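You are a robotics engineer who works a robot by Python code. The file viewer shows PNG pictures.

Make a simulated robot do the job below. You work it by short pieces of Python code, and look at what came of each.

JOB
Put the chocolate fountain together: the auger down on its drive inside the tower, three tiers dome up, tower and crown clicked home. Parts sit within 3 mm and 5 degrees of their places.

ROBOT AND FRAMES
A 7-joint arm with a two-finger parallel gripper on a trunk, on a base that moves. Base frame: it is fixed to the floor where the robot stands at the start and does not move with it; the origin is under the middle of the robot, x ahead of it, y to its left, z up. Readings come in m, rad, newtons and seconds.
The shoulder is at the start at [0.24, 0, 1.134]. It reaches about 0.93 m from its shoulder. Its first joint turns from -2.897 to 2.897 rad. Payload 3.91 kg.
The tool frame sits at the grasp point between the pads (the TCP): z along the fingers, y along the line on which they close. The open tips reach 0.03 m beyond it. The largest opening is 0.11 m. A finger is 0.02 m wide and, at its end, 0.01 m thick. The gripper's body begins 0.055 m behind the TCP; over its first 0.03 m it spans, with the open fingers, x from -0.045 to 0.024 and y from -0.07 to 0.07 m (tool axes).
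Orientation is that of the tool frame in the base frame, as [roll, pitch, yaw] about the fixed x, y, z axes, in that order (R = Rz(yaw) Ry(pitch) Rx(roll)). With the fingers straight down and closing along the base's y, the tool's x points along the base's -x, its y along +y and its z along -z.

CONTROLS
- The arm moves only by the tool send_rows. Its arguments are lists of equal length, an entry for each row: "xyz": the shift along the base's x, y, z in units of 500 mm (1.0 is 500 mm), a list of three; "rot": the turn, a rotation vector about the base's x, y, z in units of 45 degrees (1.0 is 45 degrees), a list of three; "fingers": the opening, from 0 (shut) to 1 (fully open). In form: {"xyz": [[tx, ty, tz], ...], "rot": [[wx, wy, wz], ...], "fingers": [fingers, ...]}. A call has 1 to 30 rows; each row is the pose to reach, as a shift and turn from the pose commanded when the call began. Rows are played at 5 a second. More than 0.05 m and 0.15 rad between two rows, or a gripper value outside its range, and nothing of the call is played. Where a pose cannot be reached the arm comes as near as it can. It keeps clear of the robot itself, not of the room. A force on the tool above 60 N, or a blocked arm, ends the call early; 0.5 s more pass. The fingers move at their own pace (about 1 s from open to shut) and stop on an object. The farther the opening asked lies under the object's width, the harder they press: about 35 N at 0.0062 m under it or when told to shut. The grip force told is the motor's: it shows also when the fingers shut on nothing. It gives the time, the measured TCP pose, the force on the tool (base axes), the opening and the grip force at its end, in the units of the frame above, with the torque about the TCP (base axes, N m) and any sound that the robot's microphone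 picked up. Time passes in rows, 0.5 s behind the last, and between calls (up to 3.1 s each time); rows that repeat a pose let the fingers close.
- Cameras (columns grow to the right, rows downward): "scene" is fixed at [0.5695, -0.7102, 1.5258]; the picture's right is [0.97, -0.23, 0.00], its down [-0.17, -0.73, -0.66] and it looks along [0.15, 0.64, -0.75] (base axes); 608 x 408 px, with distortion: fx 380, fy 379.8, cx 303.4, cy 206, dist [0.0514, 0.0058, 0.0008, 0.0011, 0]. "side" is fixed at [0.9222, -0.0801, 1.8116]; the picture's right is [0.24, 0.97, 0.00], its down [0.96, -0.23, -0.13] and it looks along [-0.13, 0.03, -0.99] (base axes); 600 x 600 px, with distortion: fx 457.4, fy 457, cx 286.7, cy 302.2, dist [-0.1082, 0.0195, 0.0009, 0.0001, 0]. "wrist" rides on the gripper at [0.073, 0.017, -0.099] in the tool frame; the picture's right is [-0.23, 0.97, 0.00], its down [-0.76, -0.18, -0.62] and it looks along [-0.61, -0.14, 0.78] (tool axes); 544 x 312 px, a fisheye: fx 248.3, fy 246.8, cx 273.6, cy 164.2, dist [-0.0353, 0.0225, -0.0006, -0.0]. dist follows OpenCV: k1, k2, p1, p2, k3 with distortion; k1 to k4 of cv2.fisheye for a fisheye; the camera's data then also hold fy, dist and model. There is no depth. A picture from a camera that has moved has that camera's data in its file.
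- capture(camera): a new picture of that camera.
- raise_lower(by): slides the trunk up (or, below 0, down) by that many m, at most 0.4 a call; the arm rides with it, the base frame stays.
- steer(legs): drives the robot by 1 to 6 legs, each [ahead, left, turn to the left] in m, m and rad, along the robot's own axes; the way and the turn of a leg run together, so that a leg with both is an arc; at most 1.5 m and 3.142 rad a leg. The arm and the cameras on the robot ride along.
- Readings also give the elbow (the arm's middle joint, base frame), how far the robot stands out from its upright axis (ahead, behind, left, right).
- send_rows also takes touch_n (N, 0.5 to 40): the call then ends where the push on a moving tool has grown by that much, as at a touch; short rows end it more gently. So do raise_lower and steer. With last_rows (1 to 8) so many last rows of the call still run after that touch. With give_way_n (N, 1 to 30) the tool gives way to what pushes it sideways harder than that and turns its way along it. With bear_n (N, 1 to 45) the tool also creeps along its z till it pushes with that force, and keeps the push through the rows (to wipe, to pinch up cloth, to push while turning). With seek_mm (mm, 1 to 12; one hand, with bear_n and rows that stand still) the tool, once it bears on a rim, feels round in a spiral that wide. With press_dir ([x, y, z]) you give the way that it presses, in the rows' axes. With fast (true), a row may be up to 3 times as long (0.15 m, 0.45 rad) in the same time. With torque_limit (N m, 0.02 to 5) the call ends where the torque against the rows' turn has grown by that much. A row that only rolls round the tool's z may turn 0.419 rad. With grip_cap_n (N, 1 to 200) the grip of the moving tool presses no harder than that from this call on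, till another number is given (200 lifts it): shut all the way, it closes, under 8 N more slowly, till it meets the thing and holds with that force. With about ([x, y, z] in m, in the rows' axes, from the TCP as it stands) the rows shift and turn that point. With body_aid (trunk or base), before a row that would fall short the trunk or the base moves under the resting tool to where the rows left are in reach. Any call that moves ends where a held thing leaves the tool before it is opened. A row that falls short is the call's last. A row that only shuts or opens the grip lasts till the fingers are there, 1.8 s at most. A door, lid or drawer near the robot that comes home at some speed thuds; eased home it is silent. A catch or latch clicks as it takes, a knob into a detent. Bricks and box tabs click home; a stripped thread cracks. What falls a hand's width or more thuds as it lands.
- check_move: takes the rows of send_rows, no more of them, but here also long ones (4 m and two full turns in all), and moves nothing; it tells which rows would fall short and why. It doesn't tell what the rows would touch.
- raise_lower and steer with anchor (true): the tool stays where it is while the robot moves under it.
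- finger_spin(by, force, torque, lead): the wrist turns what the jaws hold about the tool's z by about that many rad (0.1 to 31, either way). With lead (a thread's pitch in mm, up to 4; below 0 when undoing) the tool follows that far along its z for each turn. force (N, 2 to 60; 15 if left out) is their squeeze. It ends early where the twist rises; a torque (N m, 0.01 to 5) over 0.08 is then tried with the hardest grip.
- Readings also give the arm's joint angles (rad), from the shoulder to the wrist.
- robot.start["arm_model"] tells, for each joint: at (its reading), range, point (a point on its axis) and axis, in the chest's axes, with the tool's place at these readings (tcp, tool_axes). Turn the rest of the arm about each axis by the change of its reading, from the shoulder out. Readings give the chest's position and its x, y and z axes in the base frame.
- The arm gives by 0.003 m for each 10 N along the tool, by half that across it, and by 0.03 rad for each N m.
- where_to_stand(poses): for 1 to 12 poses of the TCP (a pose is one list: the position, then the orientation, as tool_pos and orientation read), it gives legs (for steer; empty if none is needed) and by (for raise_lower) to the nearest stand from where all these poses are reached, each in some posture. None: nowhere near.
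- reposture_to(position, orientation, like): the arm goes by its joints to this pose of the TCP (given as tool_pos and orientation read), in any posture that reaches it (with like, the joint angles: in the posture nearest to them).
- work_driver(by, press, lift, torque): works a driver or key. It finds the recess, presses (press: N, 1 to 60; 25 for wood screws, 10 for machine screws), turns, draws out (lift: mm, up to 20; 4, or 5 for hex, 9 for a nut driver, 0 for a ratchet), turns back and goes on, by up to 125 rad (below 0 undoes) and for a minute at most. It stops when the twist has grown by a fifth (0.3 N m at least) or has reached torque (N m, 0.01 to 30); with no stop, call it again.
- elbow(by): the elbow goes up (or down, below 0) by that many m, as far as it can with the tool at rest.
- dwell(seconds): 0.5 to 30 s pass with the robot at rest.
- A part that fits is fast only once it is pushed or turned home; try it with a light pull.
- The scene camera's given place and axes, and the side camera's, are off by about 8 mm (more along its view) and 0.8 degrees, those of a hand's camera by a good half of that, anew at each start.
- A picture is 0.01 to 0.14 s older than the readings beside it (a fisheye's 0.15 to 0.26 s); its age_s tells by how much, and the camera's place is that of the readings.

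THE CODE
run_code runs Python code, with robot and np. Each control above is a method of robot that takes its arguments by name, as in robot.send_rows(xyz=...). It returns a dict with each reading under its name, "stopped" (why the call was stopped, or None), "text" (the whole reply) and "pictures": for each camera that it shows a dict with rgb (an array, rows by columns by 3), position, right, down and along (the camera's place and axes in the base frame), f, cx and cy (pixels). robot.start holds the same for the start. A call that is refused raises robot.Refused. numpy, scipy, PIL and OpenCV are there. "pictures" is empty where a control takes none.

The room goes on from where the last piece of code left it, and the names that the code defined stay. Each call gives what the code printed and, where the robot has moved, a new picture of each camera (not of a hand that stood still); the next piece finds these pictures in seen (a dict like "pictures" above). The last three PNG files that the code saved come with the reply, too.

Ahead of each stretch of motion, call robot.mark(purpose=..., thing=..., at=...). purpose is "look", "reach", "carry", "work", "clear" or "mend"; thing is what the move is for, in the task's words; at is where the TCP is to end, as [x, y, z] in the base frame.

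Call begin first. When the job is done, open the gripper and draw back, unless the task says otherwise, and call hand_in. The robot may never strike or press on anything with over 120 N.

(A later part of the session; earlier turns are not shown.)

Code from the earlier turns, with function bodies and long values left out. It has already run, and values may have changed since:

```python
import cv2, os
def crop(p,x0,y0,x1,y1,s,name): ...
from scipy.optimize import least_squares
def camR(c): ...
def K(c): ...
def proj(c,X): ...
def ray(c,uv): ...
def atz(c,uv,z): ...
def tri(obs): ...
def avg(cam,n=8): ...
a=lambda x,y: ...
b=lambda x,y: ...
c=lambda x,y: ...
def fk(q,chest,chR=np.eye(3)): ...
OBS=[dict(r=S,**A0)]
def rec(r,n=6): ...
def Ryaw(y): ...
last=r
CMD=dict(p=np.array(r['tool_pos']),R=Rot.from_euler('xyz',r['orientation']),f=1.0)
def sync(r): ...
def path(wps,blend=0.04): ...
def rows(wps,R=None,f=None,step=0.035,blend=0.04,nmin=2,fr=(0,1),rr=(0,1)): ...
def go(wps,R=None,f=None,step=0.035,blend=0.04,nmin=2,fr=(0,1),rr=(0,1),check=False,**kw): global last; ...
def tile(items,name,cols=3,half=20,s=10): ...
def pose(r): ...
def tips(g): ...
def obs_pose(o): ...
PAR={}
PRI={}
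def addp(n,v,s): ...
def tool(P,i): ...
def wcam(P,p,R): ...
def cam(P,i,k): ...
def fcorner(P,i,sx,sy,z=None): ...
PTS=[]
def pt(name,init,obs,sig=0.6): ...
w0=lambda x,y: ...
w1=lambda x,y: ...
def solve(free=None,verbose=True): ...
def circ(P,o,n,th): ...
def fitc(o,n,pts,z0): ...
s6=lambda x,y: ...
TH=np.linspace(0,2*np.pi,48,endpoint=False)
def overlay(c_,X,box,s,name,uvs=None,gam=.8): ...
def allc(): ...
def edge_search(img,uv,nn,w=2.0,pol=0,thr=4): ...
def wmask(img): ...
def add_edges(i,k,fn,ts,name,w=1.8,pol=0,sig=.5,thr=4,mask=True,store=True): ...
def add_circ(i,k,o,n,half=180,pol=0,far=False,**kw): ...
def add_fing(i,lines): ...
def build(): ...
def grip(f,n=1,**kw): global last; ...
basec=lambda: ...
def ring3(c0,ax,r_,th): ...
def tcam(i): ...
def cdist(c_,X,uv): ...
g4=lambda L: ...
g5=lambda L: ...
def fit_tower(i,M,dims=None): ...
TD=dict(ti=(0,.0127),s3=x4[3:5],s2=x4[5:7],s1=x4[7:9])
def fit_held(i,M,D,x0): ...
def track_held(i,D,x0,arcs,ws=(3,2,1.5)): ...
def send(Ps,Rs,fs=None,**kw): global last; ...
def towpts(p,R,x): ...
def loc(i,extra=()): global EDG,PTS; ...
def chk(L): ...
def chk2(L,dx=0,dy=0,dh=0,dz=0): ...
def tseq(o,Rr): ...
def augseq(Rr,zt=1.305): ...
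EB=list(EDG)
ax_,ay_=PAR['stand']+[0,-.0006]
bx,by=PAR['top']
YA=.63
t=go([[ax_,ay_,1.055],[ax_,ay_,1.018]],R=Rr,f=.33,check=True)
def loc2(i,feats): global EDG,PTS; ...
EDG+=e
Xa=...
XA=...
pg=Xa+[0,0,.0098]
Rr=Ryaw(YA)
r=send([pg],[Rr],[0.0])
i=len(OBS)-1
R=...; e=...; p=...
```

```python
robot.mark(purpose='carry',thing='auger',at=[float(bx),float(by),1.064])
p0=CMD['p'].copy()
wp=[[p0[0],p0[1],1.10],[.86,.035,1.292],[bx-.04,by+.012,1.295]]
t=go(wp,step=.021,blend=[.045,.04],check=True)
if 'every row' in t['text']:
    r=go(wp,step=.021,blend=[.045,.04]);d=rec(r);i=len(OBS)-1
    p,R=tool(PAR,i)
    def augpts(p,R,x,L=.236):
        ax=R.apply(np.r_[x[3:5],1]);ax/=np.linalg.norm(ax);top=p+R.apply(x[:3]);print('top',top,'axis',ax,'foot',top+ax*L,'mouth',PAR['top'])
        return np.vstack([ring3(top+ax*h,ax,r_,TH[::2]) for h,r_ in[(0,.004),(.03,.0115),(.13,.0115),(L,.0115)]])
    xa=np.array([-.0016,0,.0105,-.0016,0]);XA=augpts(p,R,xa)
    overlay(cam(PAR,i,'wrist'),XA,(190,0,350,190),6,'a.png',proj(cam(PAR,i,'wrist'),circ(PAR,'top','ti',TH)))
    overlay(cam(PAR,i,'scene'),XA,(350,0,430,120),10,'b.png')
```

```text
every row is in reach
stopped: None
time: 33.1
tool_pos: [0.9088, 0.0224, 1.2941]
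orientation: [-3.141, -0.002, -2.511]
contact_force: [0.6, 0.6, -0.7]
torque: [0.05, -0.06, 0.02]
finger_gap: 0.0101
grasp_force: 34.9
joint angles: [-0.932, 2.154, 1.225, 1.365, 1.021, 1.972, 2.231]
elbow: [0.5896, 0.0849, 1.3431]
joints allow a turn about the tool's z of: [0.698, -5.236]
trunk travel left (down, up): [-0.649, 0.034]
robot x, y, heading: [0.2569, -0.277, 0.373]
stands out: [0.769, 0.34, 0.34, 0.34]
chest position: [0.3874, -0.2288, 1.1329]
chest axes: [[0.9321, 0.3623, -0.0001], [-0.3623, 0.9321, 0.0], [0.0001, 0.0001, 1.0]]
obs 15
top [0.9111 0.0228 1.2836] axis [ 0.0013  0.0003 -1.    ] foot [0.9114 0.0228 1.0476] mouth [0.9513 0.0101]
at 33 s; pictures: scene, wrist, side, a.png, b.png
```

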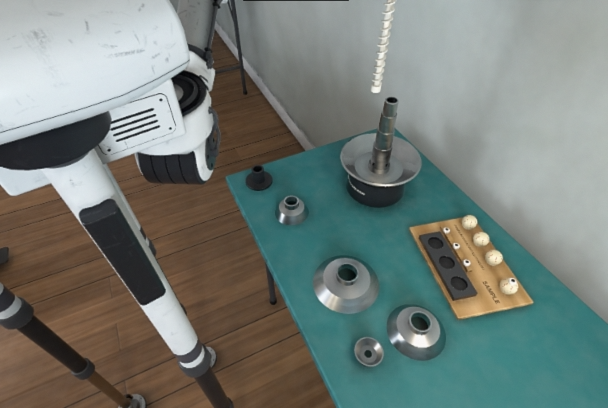

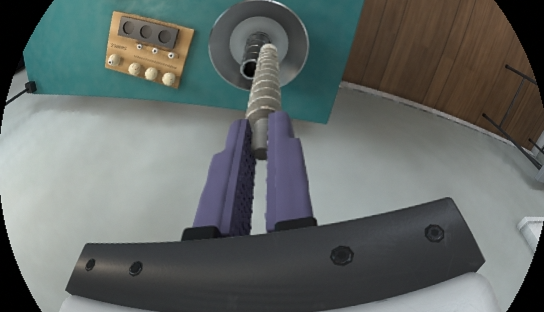

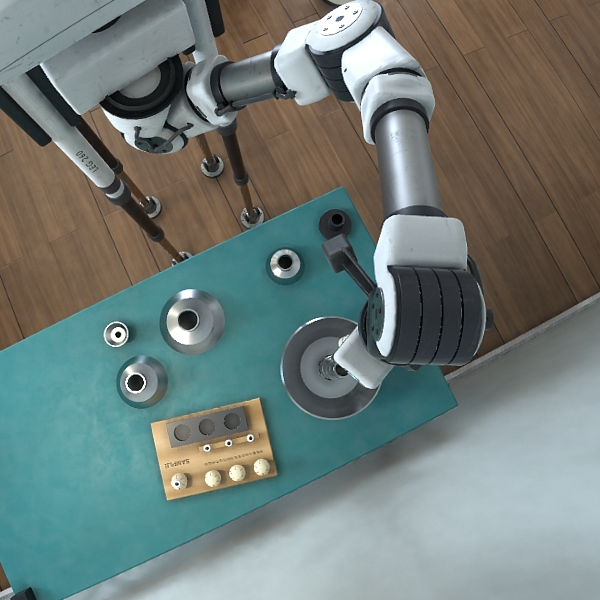

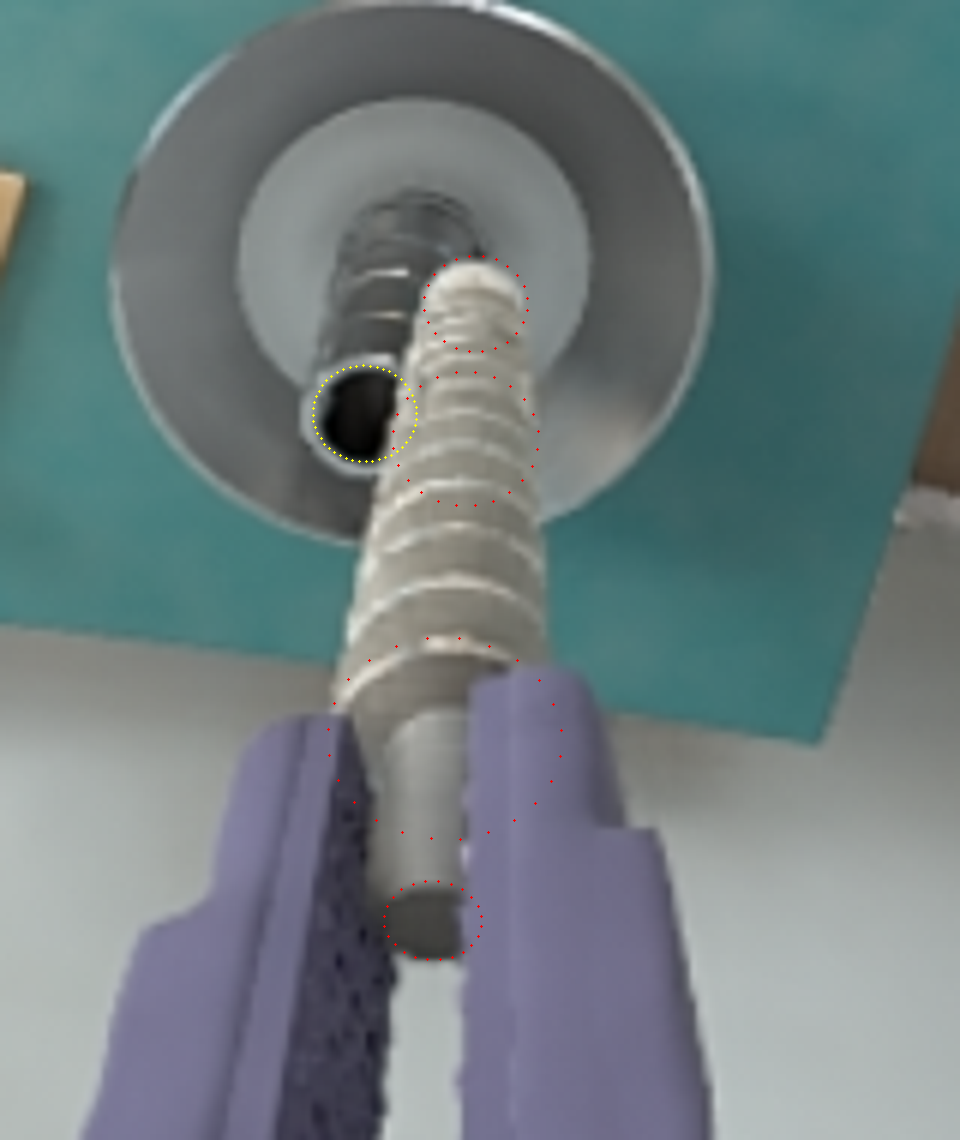

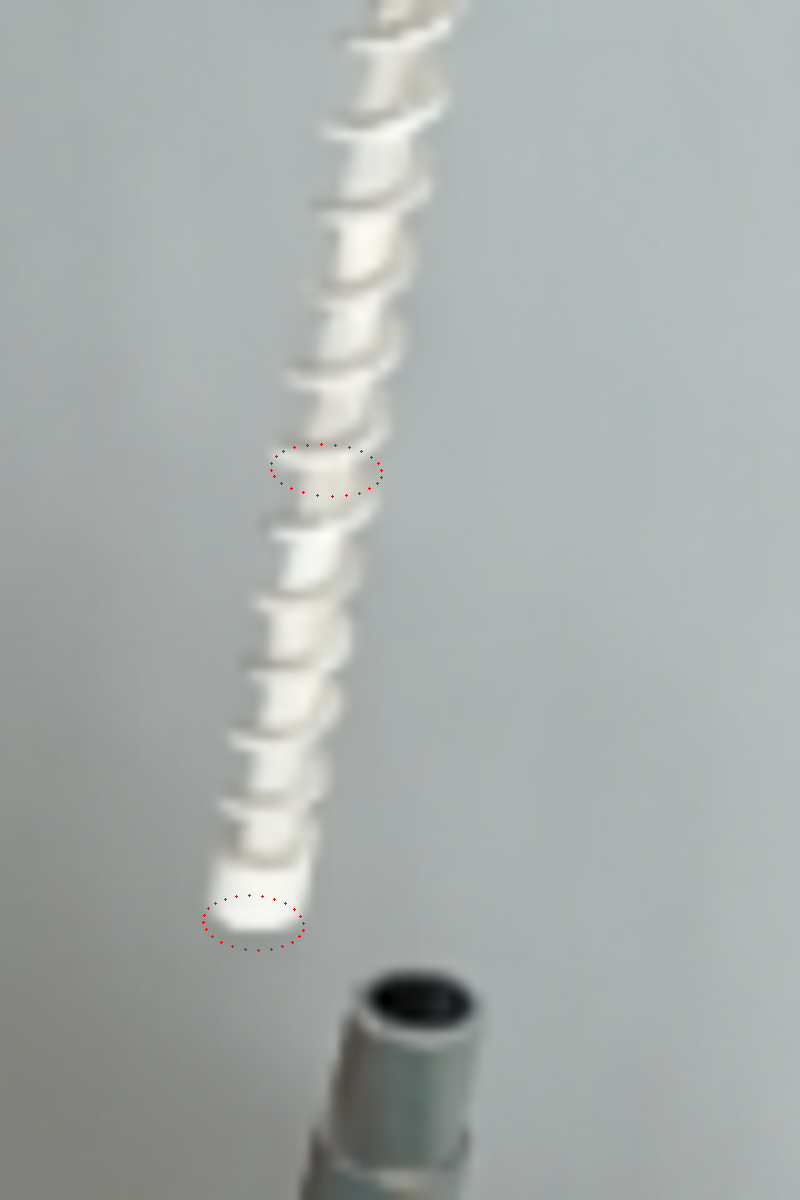

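```python
AD=dict(hub=(.231,.0110))
def hub_fit(i,x0):
    # wrist: near arc of the hub's lower edge, scene: two silhouette edges
    p,R=tool(PAR,i);cw=cam(PAR,i,'wrist');cs=cam(PAR,i,'scene');c0=p+R.apply(x0[:3]+np.r_[x0[3:5],1]*.231);x=np.r_[c0[:2],.011];z=c0[2]
    def pts(x,th,zz): return np.c_[x[0]+x[2]*np.cos(th),x[1]+x[2]*np.sin(th),zz+0*th]
    for w in(2,1.3):
        ob=[]
        v=cw['position'][:2]-x[:2];th=np.arctan2(v[1],v[0])+np.radians(np.linspace(-75,75,15));ob.append([cw,th,np.full(15,z)])
        v=cs['position'][:2]-x[:2];th=np.arctan2(v[1],v[0])+np.radians([-90]*6+[90]*6);ob.append([cs,th,z+np.tile(np.linspace(.003,.012,6),2)])
        for o in ob:
            c_,th,zz=o;uv=proj(c_,pts(x,th,zz));tg=(proj(c_,pts(x,th+1e-3,zz)) if c_ is cw else proj(c_,pts(x,th,zz+1e-4)))-uv;tg/=np.linalg.norm(tg,axis=1)[:,None];nn=np.c_[-tg[:,1],tg[:,0]]
            nn*=np.sign((nn*(proj(c_,pts(x+[0,0,1e-4],th,zz))-uv)).sum(1))[:,None];q,ok=edge_search(c_['rgb'],uv,nn,w,-1,3);o+=[q,nn,ok]
        s=least_squares(lambda x:np.concatenate([(((proj(c_,pts(x,th,zz))-q)*nn).sum(1))[ok] for c_,th,zz,q,nn,ok in ob]),x,x_scale=1e-3,loss='soft_l1',f_scale=.3);x=s.x
    print('hub',x,z,'rms %.2f'%s.fun.std(),len(s.fun),'in tool',R.inv().apply(np.r_[x[:2],z]-p),'off',x[:2]-PAR['top']);return np.r_[x[:2],z]
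(p,R),e=loc2(15,[('base','floor',110,0),('base','rim',140,0)])
h=hub_fit(15,xa)
pn=CMD['p']+np.r_[PAR['top']-h[:2],1.0385-h[2]]
r=go([np.r_[pn[:2],CMD['p'][2]-.004],pn],step=.015,blend=.015);d=rec(r);i=len(OBS)-1
(p,R),e=loc2(i,[('base','floor',110,0),('base','rim',140,0)])
h=hub_fit(i,xa)
XA=ring3(h,np.array([0,0,1.]),.011,TH[::2])
mouth=lambda:np.vstack([circ(PAR,'top','ti',TH),ring3(np.r_[PAR['top'],PAR['top.ti'][0]],np.array([0,0,1.]),.0155,TH)])
overlay(cam(PAR,i,'wrist'),XA,(245,22,295,72),20,'a.png',proj(cam(PAR,i,'wrist'),mouth()))
overlay(cam(PAR,i,'scene'),XA,(370,70,415,115),20,'b.png',proj(cam(PAR,i,'scene'),mouth()))
```

```text
pose corr [-0.001  -0.0005 -0.0009 -0.0007  0.0018 -0.0001] [(26, 0.11), (33, 0.16)]
hub [0.9105 0.0214 0.011 ] 1.0517321269217903 rms 0.28 27 in tool [-0.002  -0.001   0.2415] off [-0.0408  0.0114]
stopped: None
time: 34.7
tool_pos: [0.95, 0.0109, 1.2821]
orientation: [-3.141, -0.002, -2.511]
contact_force: [0.3, 0.3, -0.1]
torque: [-0.03, -0.01, 0.0]
finger_gap: 0.0101
grasp_force: 35.5
joint angles: [-0.801, 2.14, 1.299, 1.264, 1.068, 1.96, 2.239]
elbow: [0.6277, 0.0678, 1.3346]
joints allow a turn about the tool's z of: [0.698, -5.236]
trunk travel left (down, up): [-0.649, 0.034]
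robot x, y, heading: [0.2569, -0.277, 0.373]
stands out: [0.803, 0.34, 0.34, 0.34]
chest position: [0.3873, -0.2288, 1.1329]
chest axes: [[0.9321, 0.3623, 0.0], [-0.3623, 0.9321, 0.0], [0.0, 0.0, 1.0]]
obs 16
pose corr [ 0.0003 -0.0006  0.0005 -0.0009 -0.0005 -0.    ] [(22, 0.28), (33, 0.67)]
hub [0.9517 0.0107 0.0107] 1.0412144220837156 rms 0.47 23 in tool [-0.0015 -0.0008  0.2415] off [0.0004 0.0006]
at 35 s; pictures: scene, wrist, side, a.png, b.png
```

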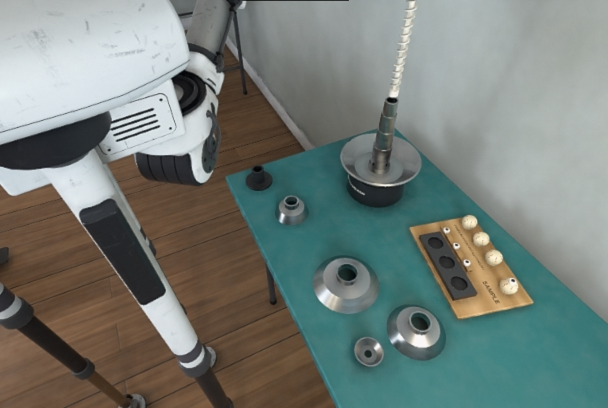

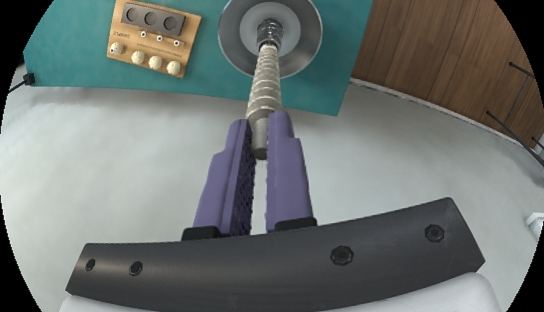

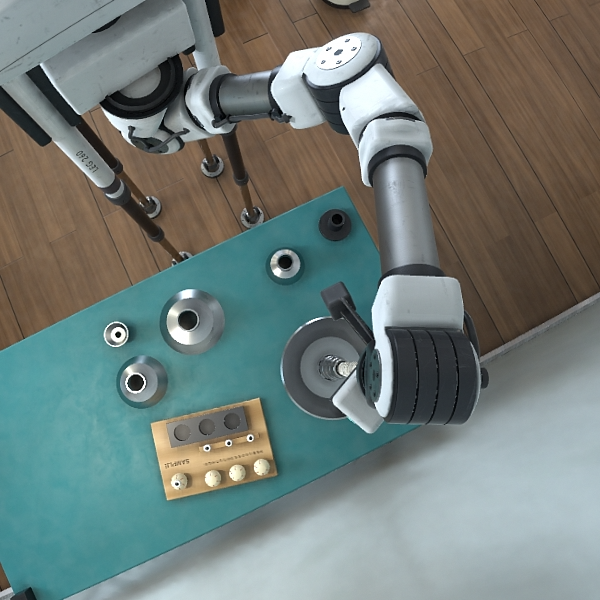

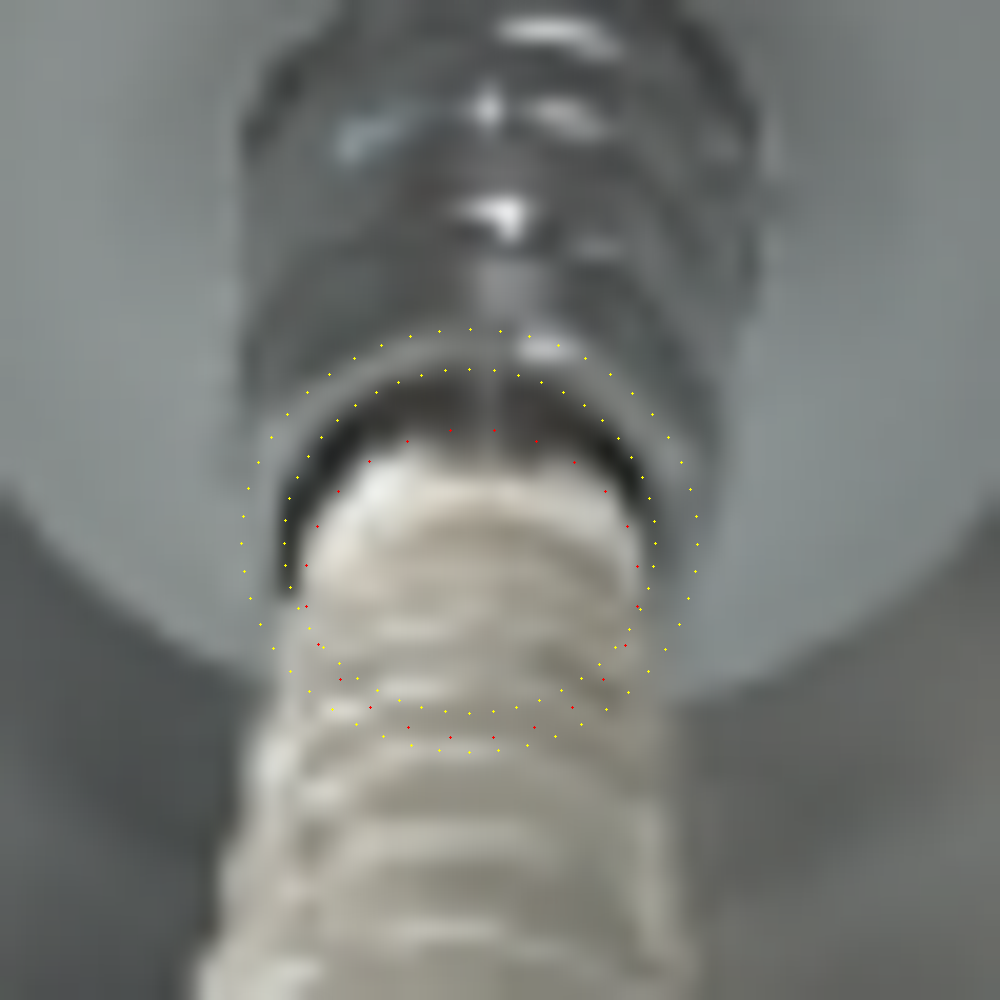

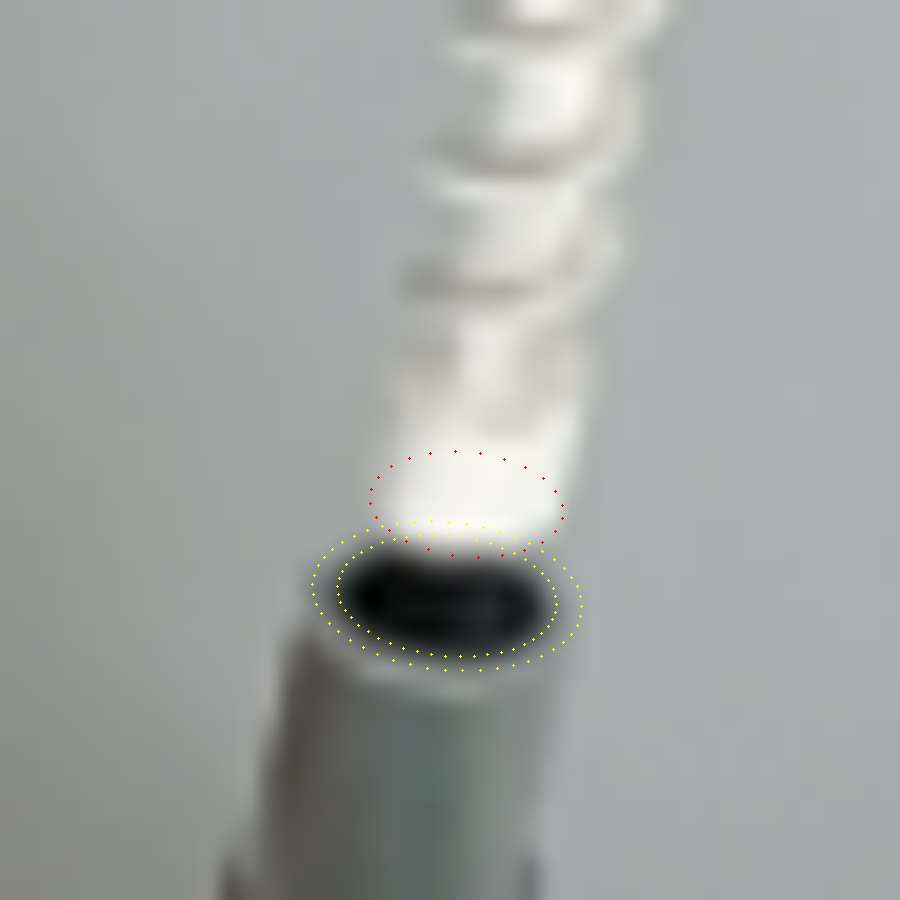

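```python
CMD['p']=p.copy();p0=p.copy();xy=p0[:2]+[-.0004,-.0006];print(p0)
zs=np.r_[p0[2]-.004,np.linspace(p0[2]-.012,1.059,19)]
r=send([np.r_[xy,z] for z in zs],[CMD['R']]*len(zs),touch_n=4)
d=rec(r);i=len(OBS)-1
(p,R),e=loc2(i,[('base','floor',110,0),('base','rim',140,0)])
XA=augpts(p,R,xa,.232)
overlay(cam(PAR,i,'wrist'),XA[:48],(190,0,350,190),6,'a.png',proj(cam(PAR,i,'wrist'),mouth()))
overlay(cam(PAR,i,'scene'),XA[:48],(365,60,425,125),15,'b.png')
```

```text
[0.9503 0.0108 1.2827]
stopped: None
time: 44.0
tool_pos: [0.9503, 0.0084, 1.0604]
orientation: [3.141, -0.002, -2.511]
contact_force: [0.1, 1.0, 4.4]
torque: [0.01, -0.09, 0.01]
finger_gap: 0.0101
grasp_force: 35.2
joint angles: [-0.916, 1.862, 1.489, 1.7, 1.271, 1.614, 2.082]
elbow: [0.6092, 0.1272, 1.2416]
heard: pop
obs 17
pose corr [-0.0001 -0.0003  0.0003  0.0001  0.0001 -0.    ] [(44, 0.11), (44, 0.43)]
top [0.9511 0.0097 1.0504] axis [ 0.0004  0.0014 -1.    ] foot [0.9512 0.0101 0.8184] mouth [0.9513 0.0101]
at 44 s; pictures: scene, wrist, side, a.png, b.png
```

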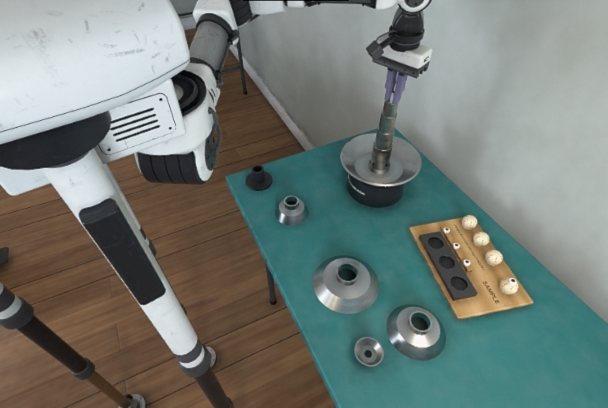

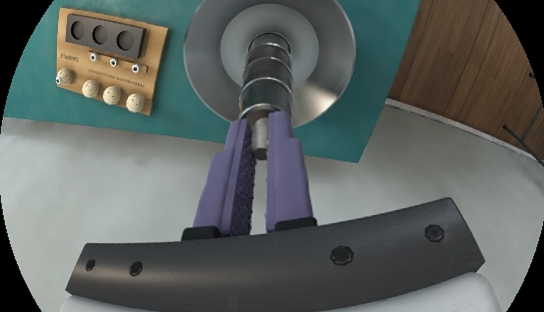

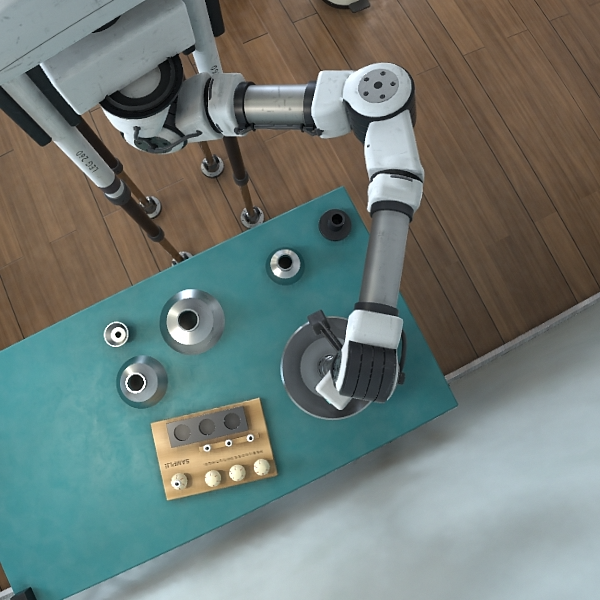

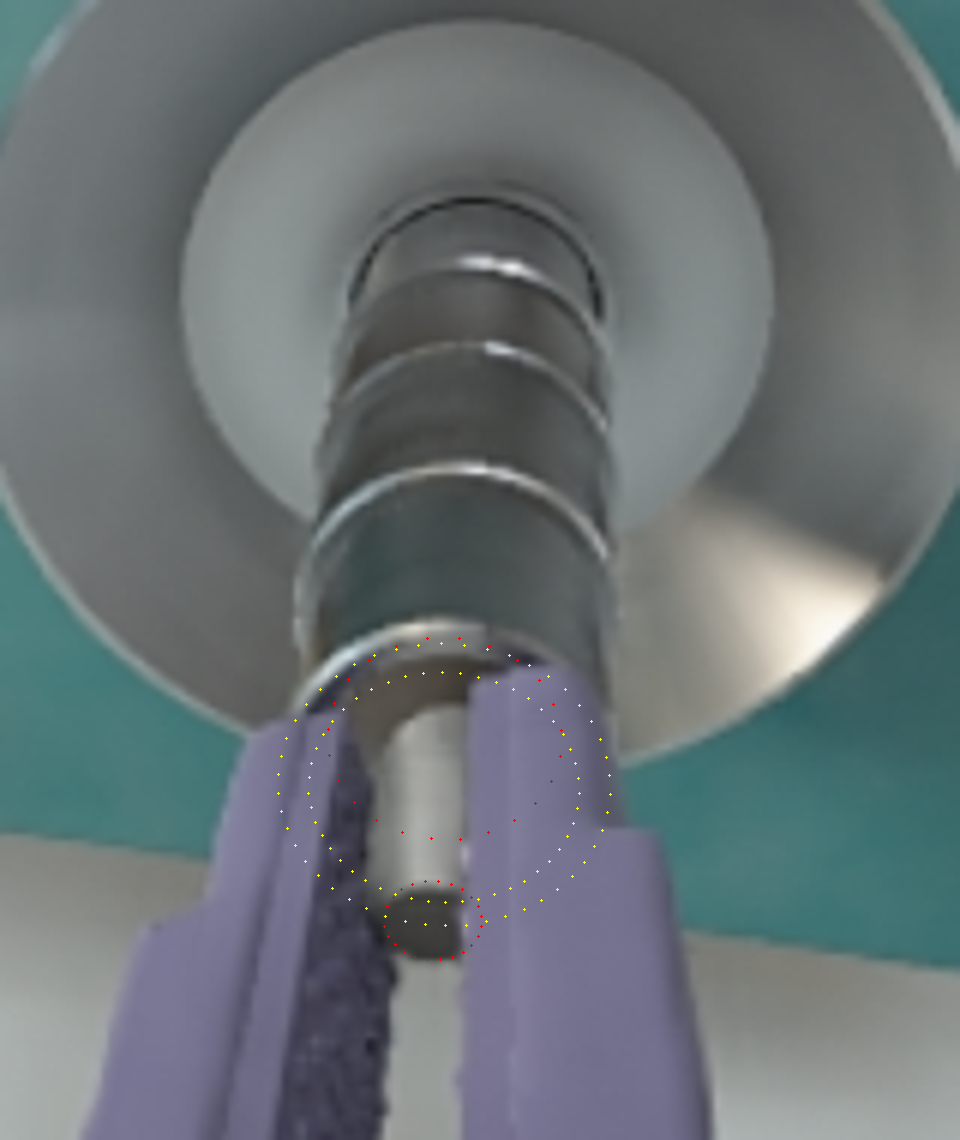

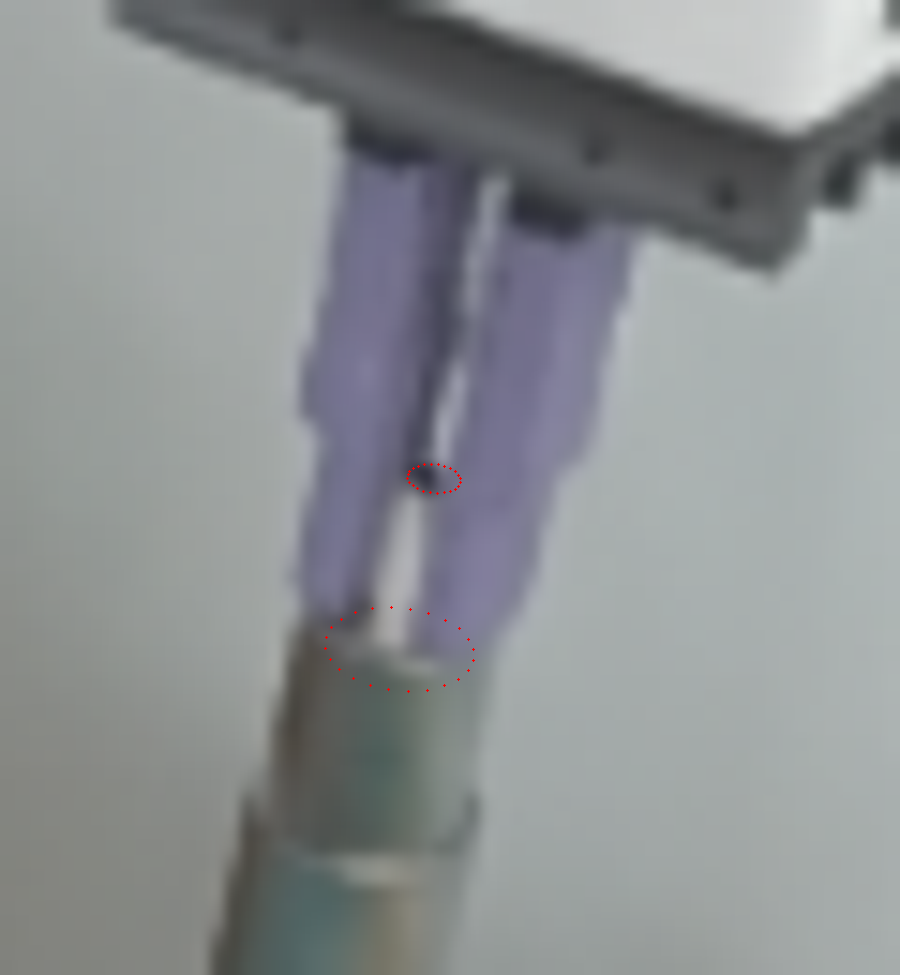

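```python
def shift(iA,iB,k,box):
    x0,y0,x1,y1=box
    A=OBS[iA][k]['rgb'].mean(2).astype(np.float32);B=OBS[iB][k]['rgb'].mean(2).astype(np.float32)
    W=np.array([[1,0,x0],[0,1,y0]],np.float32)
    cc,W=cv2.findTransformECC(A[y0:y1,x0:x1].copy(),B,W,cv2.MOTION_TRANSLATION,(3,100,1e-6),None,1);return round(cc,3),np.round(W[:,2]-[x0,y0],2)
for A_ in(12,16):
  for box in[(376,112,400,134),(372,128,396,150),(366,148,394,174),(345,165,415,200)]: print(A_,box,shift(A_,17,'scene',box))
tile([(OBS[j]['scene'],(383,135)) for j in(10,12,17)],'a.png',3,42,6)
xt=track_held(17,TD,np.r_[R.inv().apply(np.r_[PAR['top'],1.029]-p)+[.001,0,0],0,0],dict(s3=(70,-1),s2=(60,-1),s1=(50,-1)));XT=towpts(p,R,xt)
XT0=np.vstack([ring3(np.r_[PAR['top'],1.0296-h],np.array([0,0,1.]),r_,TH) for h,r_ in TD.values()])
overlay(cam(PAR,17,'wrist'),XT0,(225,20,305,140),10,'b.png',proj(cam(PAR,17,'wrist'),basec()))
overlay(cam(PAR,11,'wrist'),XT0,(225,20,305,140),10,'c.png',proj(cam(PAR,11,'wrist'),basec()))
```

```text
12 (376, 112, 400, 134) (0.992, array([0.01, 0.01]))
12 (372, 128, 396, 150) (0.993, array([ 0., -0.]))
12 (366, 148, 394, 174) (0.966, array([-0.11,  0.03]))
12 (345, 165, 415, 200) (0.998, array([-0.01, -0.  ]))
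16 (376, 112, 400, 134) (0.992, array([0.03, 0.  ]))
16 (372, 128, 396, 150) (0.992, array([-0.02, -0.01]))
16 (366, 148, 394, 174) (0.97, array([-0.13,  0.01]))
16 (345, 165, 415, 200) (0.998, array([-0.02, -0.01]))
held [ 0.0007  0.0012  0.0282 -0.0053  0.0004] rms 0.40 59
top [0.9486 0.0093 1.0327] axis [ 0.0032  0.0039 -1.    ] foot [0.9493 0.0102 0.8207] base [0.9508 0.01  ]
at 44 s; pictures: a.png, b.png, c.png
```

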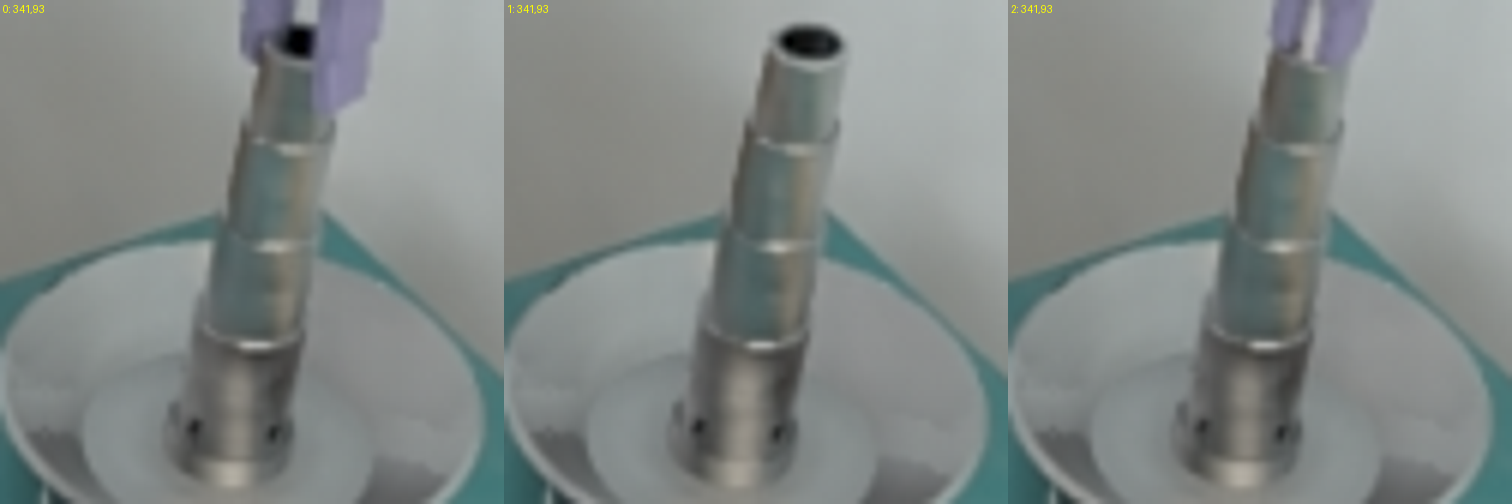

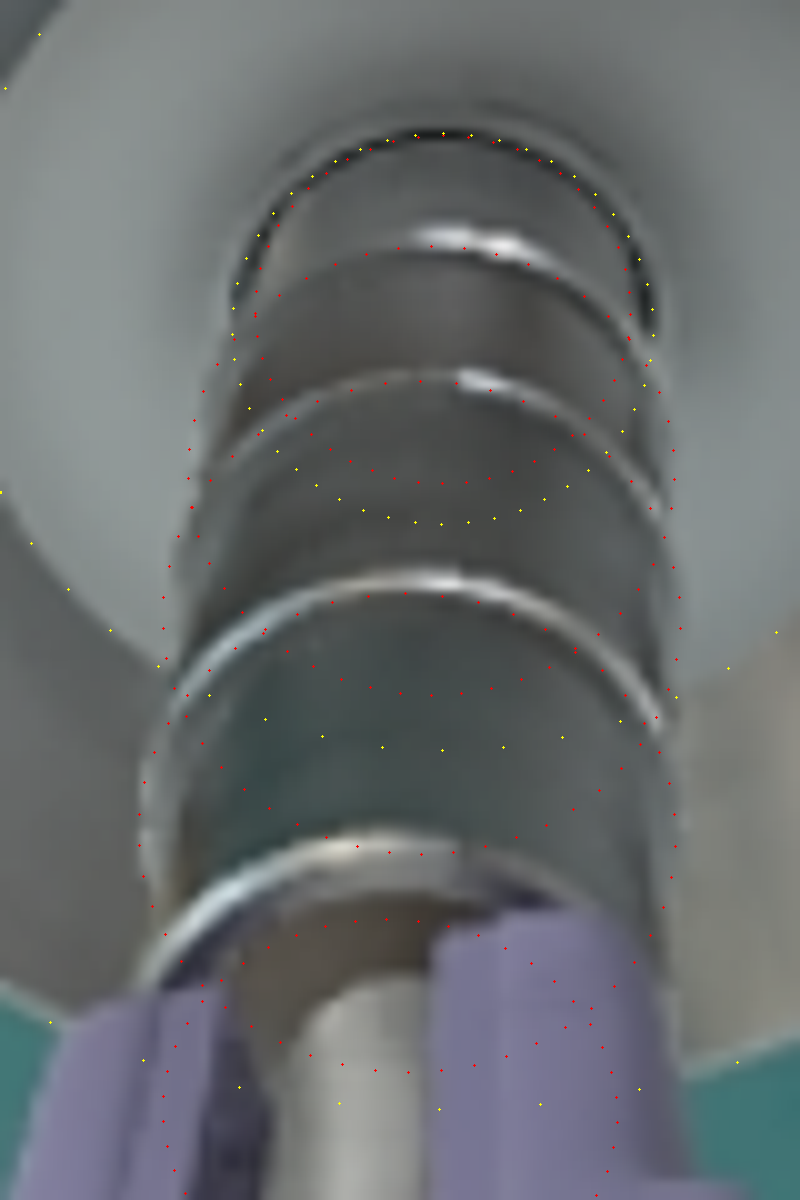

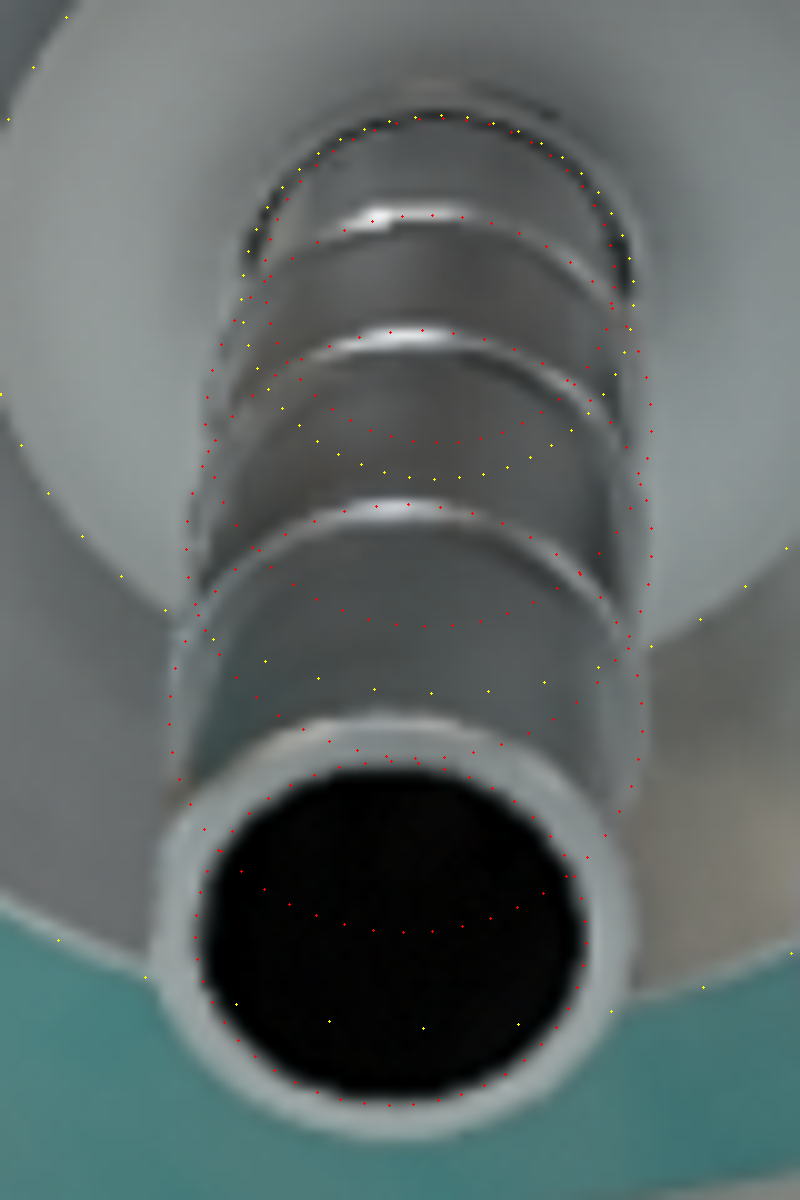

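```python
p0=CMD['p'].copy();R0=CMD['R']
robot.mark(purpose='work',thing='auger',at=(p0+[0,0,.003]).tolist())
r=send([p0+[0,0,.002],p0+[0,0,.0034],p0+[0,0,.0034],p0+[0,0,.0034]],[R0]*4)
d=rec(r);i=len(OBS)-1
print(shift(17,i,'scene',(375,45,425,80)),shift(17,i,'scene',(376,112,400,134)))
```

```text
stopped: None
time: 44.9
tool_pos: [0.9502, 0.0098, 1.0625]
orientation: [-3.141, -0.002, -2.511]
contact_force: [0.8, -0.2, -0.8]
mean force: [0.15, 0.24, -0.06]
torque: [0.03, 0.03, 0.0]
finger_gap: 0.0101
grasp_force: 34.4
joint angles: [-0.918, 1.864, 1.485, 1.698, 1.267, 1.616, 2.084]
elbow: [0.6124, 0.1242, 1.2424]
heard: snap
obs 18
(0.998, array([ 0.02, -0.87])) (0.992, array([-0.02,  0.04]))
at 45 s; pictures: scene, wrist, side
```

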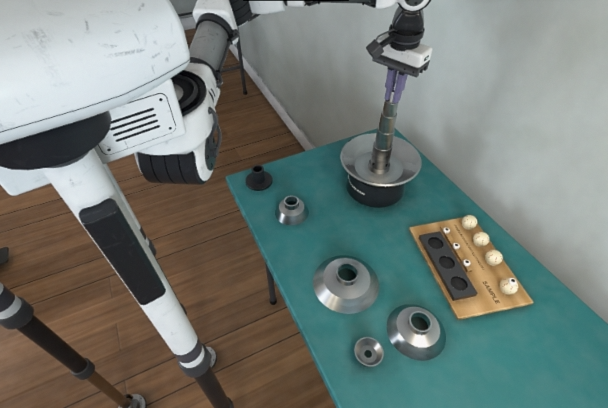

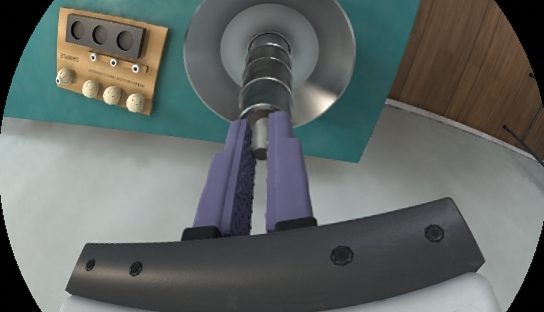

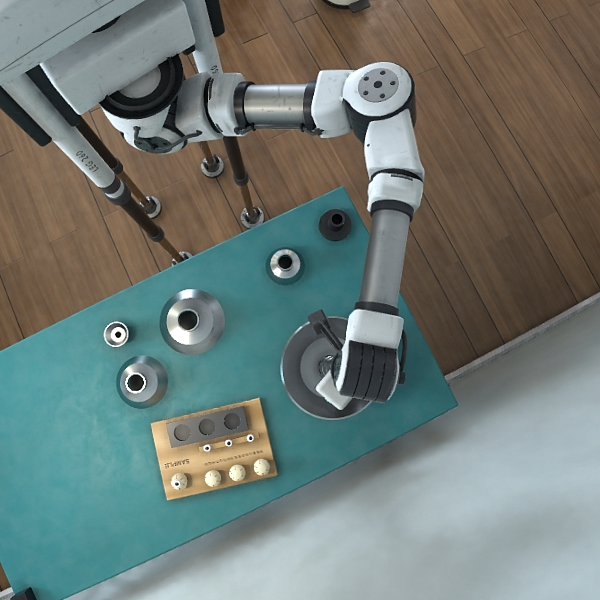

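```python
print('auger in fingers',shift(17,18,'wrist',(254,140,266,160)),shift(14,18,'wrist',(254,140,266,158)),'tower',shift(17,18,'wrist',(245,70,285,108)))
for n in('s3','s2','s1'): addp('top.'+n,[PAR['top.ti'][0]-TD[n][0],TD[n][1]],[.003,.0005])
addp('top.to',[PAR['top.ti'][0]-.001,.0158],[.002,.0005])
sP,sE=PTS,EDG;PTS=[]
for it in range(2):
    EDG=[]
    for n in('s3','s2','s1','to'): add_circ(11,'wrist','top',n,70,-1,w=1.5)
    solve(['top.s3','top.s2','top.s1','top.to'],it==1)
PTS,EDG=sP,sE
def loose(i,s=.002): tool(PAR,i);PRI[f't{i}']=(np.zeros(6),np.array([s]*3+[.003]*3))
TOWF=[('base','floor',110,0),('base','rim',140,0),('base','si',70,1),('top','s3',70,-1),('top','s2',65,-1),('top','s1',60,-1)]
for i in(17,18):
    loose(i);PAR[f't{i}'][:3]+=[.001,.0007,0]
    (p,R),e=loc2(i,TOWF+[('top','to',50,-1)])
    print(p,'mouth in tool',R.inv().apply(np.r_[PAR['top'],PAR['top.ti'][0]]-p),'pin in tool',R.inv().apply(np.r_[PAR['base'],.818]-p))
towc=lambda:np.vstack([circ(PAR,'top',n,TH) for n in('ti','to','s3','s2','s1')])
overlay(cam(PAR,18,'wrist'),towc(),(225,20,305,170),9,'b.png',proj(cam(PAR,18,'wrist'),basec()))
F=np.vstack([fcorner(PAR,18,sx,sy,np.linspace(0,.03,8)) for sx in(1,-1) for sy in(1,-1)])
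overlay(cam(PAR,18,'scene'),F,(370,70,415,115),20,'a.png',proj(cam(PAR,18,'scene'),mouth()))
```

```text
auger in fingers (1.0, array([-0.02, -0.01])) (0.996, array([0.11, 0.01])) tower (0.978, array([-0.2 , -0.01]))
cost 6.897356545129131 52
top.s3 [0.992 0.019] +- [1.2 0.3]
top.s2 [0.9456 0.0221] +- [1.8 0.3]
top.s1 [0.8967 0.0258] +- [2.2 0.3]
top.to [1.0288 0.0157] +- [0.7 0.2]
pose corr [ 0.0016 -0.0003  0.0008  0.0002  0.0063 -0.    ] [(42, 0.14), (44, 0.46), (12, 0.1), (14, 0.16), (11, 0.11), (8, 0.22), (11, 0.18)]
[0.9515 0.0088 1.0614] mouth in tool [-0.0007  0.001   0.0318] pin in tool [-0.0014  0.0003  0.2434]
pose corr [ 0.0009 -0.0002 -0.0015  0.0004  0.0068 -0.    ] [(42, 0.12), (44, 0.46), (12, 0.07), (15, 0.33), (11, 0.13), (8, 0.18), (11, 0.23)]
[0.9515 0.009  1.0614] mouth in tool [-0.0007  0.0009  0.0317] pin in tool [-0.0015  0.0003  0.2434]
at 45 s; pictures: b.png, a.png
```

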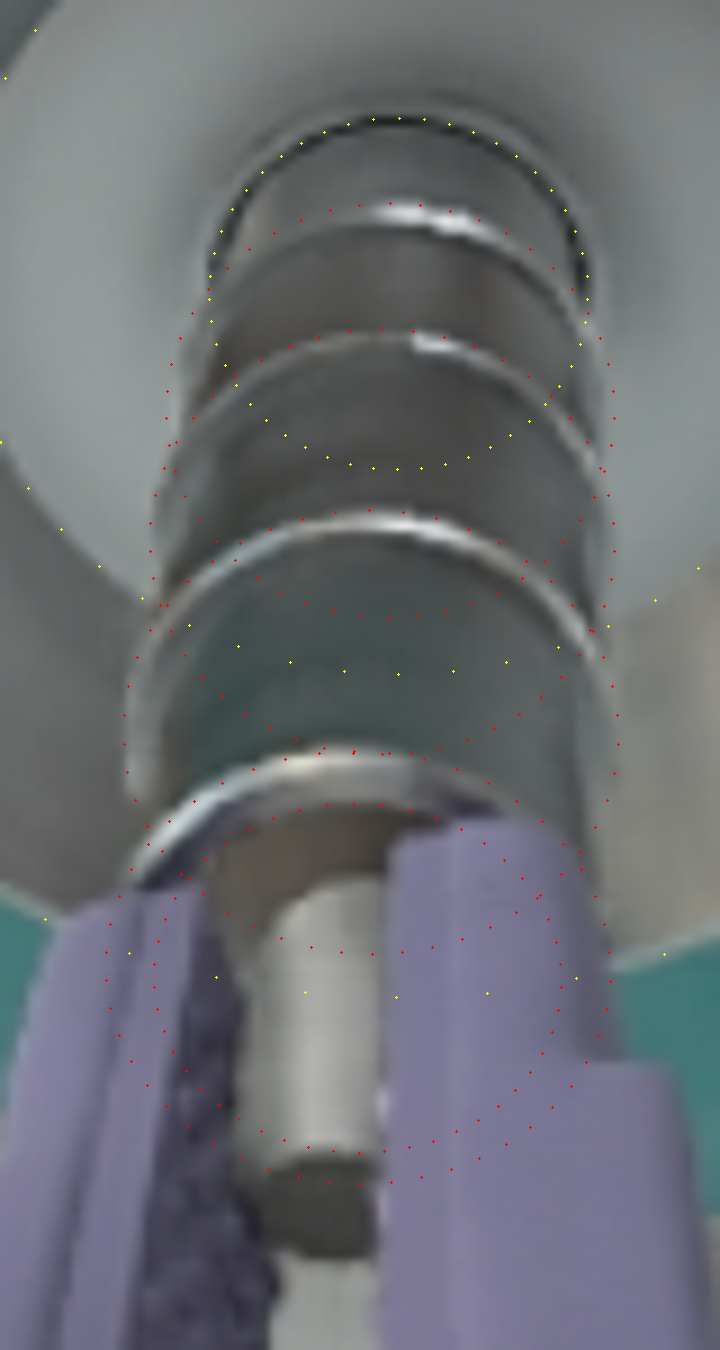

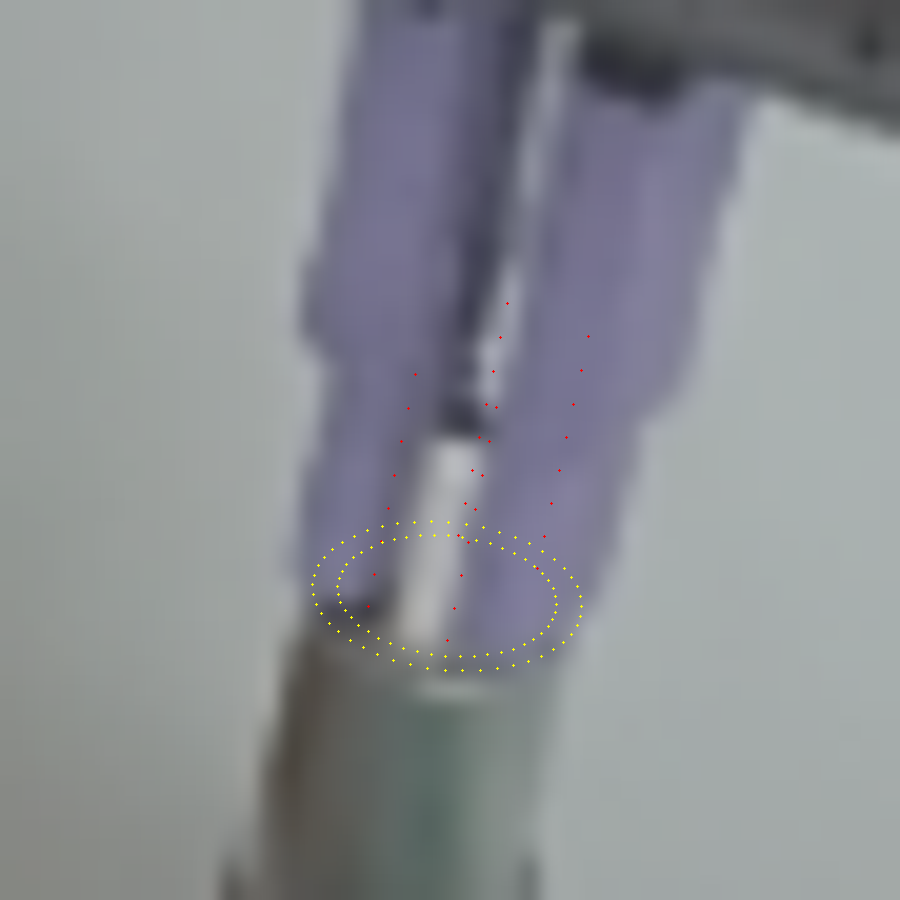

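```python
d=rec(last);i=len(OBS)-1
print('tower',shift(18,i,'wrist',(245,70,285,108)),'hand',shift(18,i,'scene',(375,45,425,80)))
for box in[(60,20,150,100),(190,10,240,100),(300,10,350,100),(340,130,390,175)]: print(box,shift(17,18,'wrist',box),shift(18,i,'wrist',box))
for j in(17,18,i): print(OBS[j]['wrist']['position'],OBS[j]['wrist']['along'],OBS[j]['wrist']['age_s'])
print('side',shift(17,18,'side',(318,375,350,410)),'tower side',shift(12,18,'side',(315,352,330,372)))
```

```text
obs 19
tower (1.0, array([0., 0.])) hand (1.0, array([0., 0.]))
(60, 20, 150, 100) (0.997, array([ 0.12, -0.03])) (1.0, array([-0., -0.]))
(190, 10, 240, 100) (0.999, array([-0.01,  0.  ])) (1.0, array([-0.  , -0.01]))
(300, 10, 350, 100) (1.0, array([0.01, 0.04])) (1.0, array([0., 0.]))
(340, 130, 390, 175) (0.999, array([0.07, 0.09])) (1.0, array([ 0., -0.]))
[ 0.8805 -0.0197  1.1598] [ 0.5731  0.2438 -0.7823] 0.195
[ 0.882  -0.0209  1.1621] [ 0.5735  0.2427 -0.7824] 0.202
[ 0.882  -0.0209  1.1621] [ 0.5735  0.2427 -0.7824] 0.202
side (0.992, array([ 0.29, -0.12])) tower side (0.85, array([-0.2 , -0.16]))
at 45 s; pictures: none, as the robot has not moved
```

```python
p0=CMD['p'].copy();R0=CMD['R']
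pn=p0+R0.apply([.0005,.0008,0])+[0,0,-.0016]
robot.mark(purpose='carry',thing='auger',at=pn.tolist())
r=send([pn,pn],[R0]*2)
robot.mark(purpose='clear',thing='auger',at=pn.tolist())
r=send([pn],[R0],[.42])
d=rec(r);i=len(OBS)-1;loose(i)
(p,R),e=loc2(i,TOWF+[('top','to',70,-1)])
print(p,'mouth in tool',R.inv().apply(np.r_[PAR['top'],PAR['top.ti'][0]]-p))
XA=np.vstack([ring3(np.r_[PAR['top'],1.0504],np.array([0,0,1.]),.004,TH[::2])])
overlay(cam(PAR,i,'wrist'),towc(),(215,60,315,180),10,'b.png',proj(cam(PAR,i,'wrist'),XA))
overlay(cam(PAR,i,'scene'),mouth(),(370,70,415,115),20,'a.png',proj(cam(PAR,i,'scene'),XA))
print(shift(12,i,'scene',(376,112,400,134)))
```

```text
stopped: None
time: 45.4
tool_pos: [0.949, 0.0102, 1.0607]
orientation: [-3.141, -0.002, -2.511]
contact_force: [-0.5, 1.0, -1.2]
torque: [-0.01, -0.02, -0.02]
finger_gap: 0.0101
grasp_force: 34.6
joint angles: [-0.922, 1.862, 1.487, 1.703, 1.271, 1.613, 2.082]
elbow: [0.6088, 0.1289, 1.2398]
stopped: None
time: 46.4
tool_pos: [0.9489, 0.0102, 1.0607]
orientation: [-3.141, -0.002, -2.511]
contact_force: [-0.3, 0.0, 0.4]
mean force: [0.35, 0.18, -0.36]
torque: [-0.01, 0.01, 0.01]
finger_gap: 0.0463
grasp_force: 0.1
joint angles: [-0.922, 1.862, 1.487, 1.703, 1.271, 1.613, 2.082]
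elbow: [0.6088, 0.1289, 1.2398]
obs 20
pose corr [ 0.0013 -0.0001 -0.0009 -0.001   0.0057 -0.    ] [(44, 0.12), (41, 0.39), (12, 0.09), (14, 0.16), (11, 0.15), (7, 0.1), (15, 0.54)]
[0.9505 0.0096 1.0593] mouth in tool [-0.0011 -0.0002  0.0297]
(0.992, array([0.02, 0.06]))
at 46 s; pictures: scene, wrist, side, b.png, a.png
```

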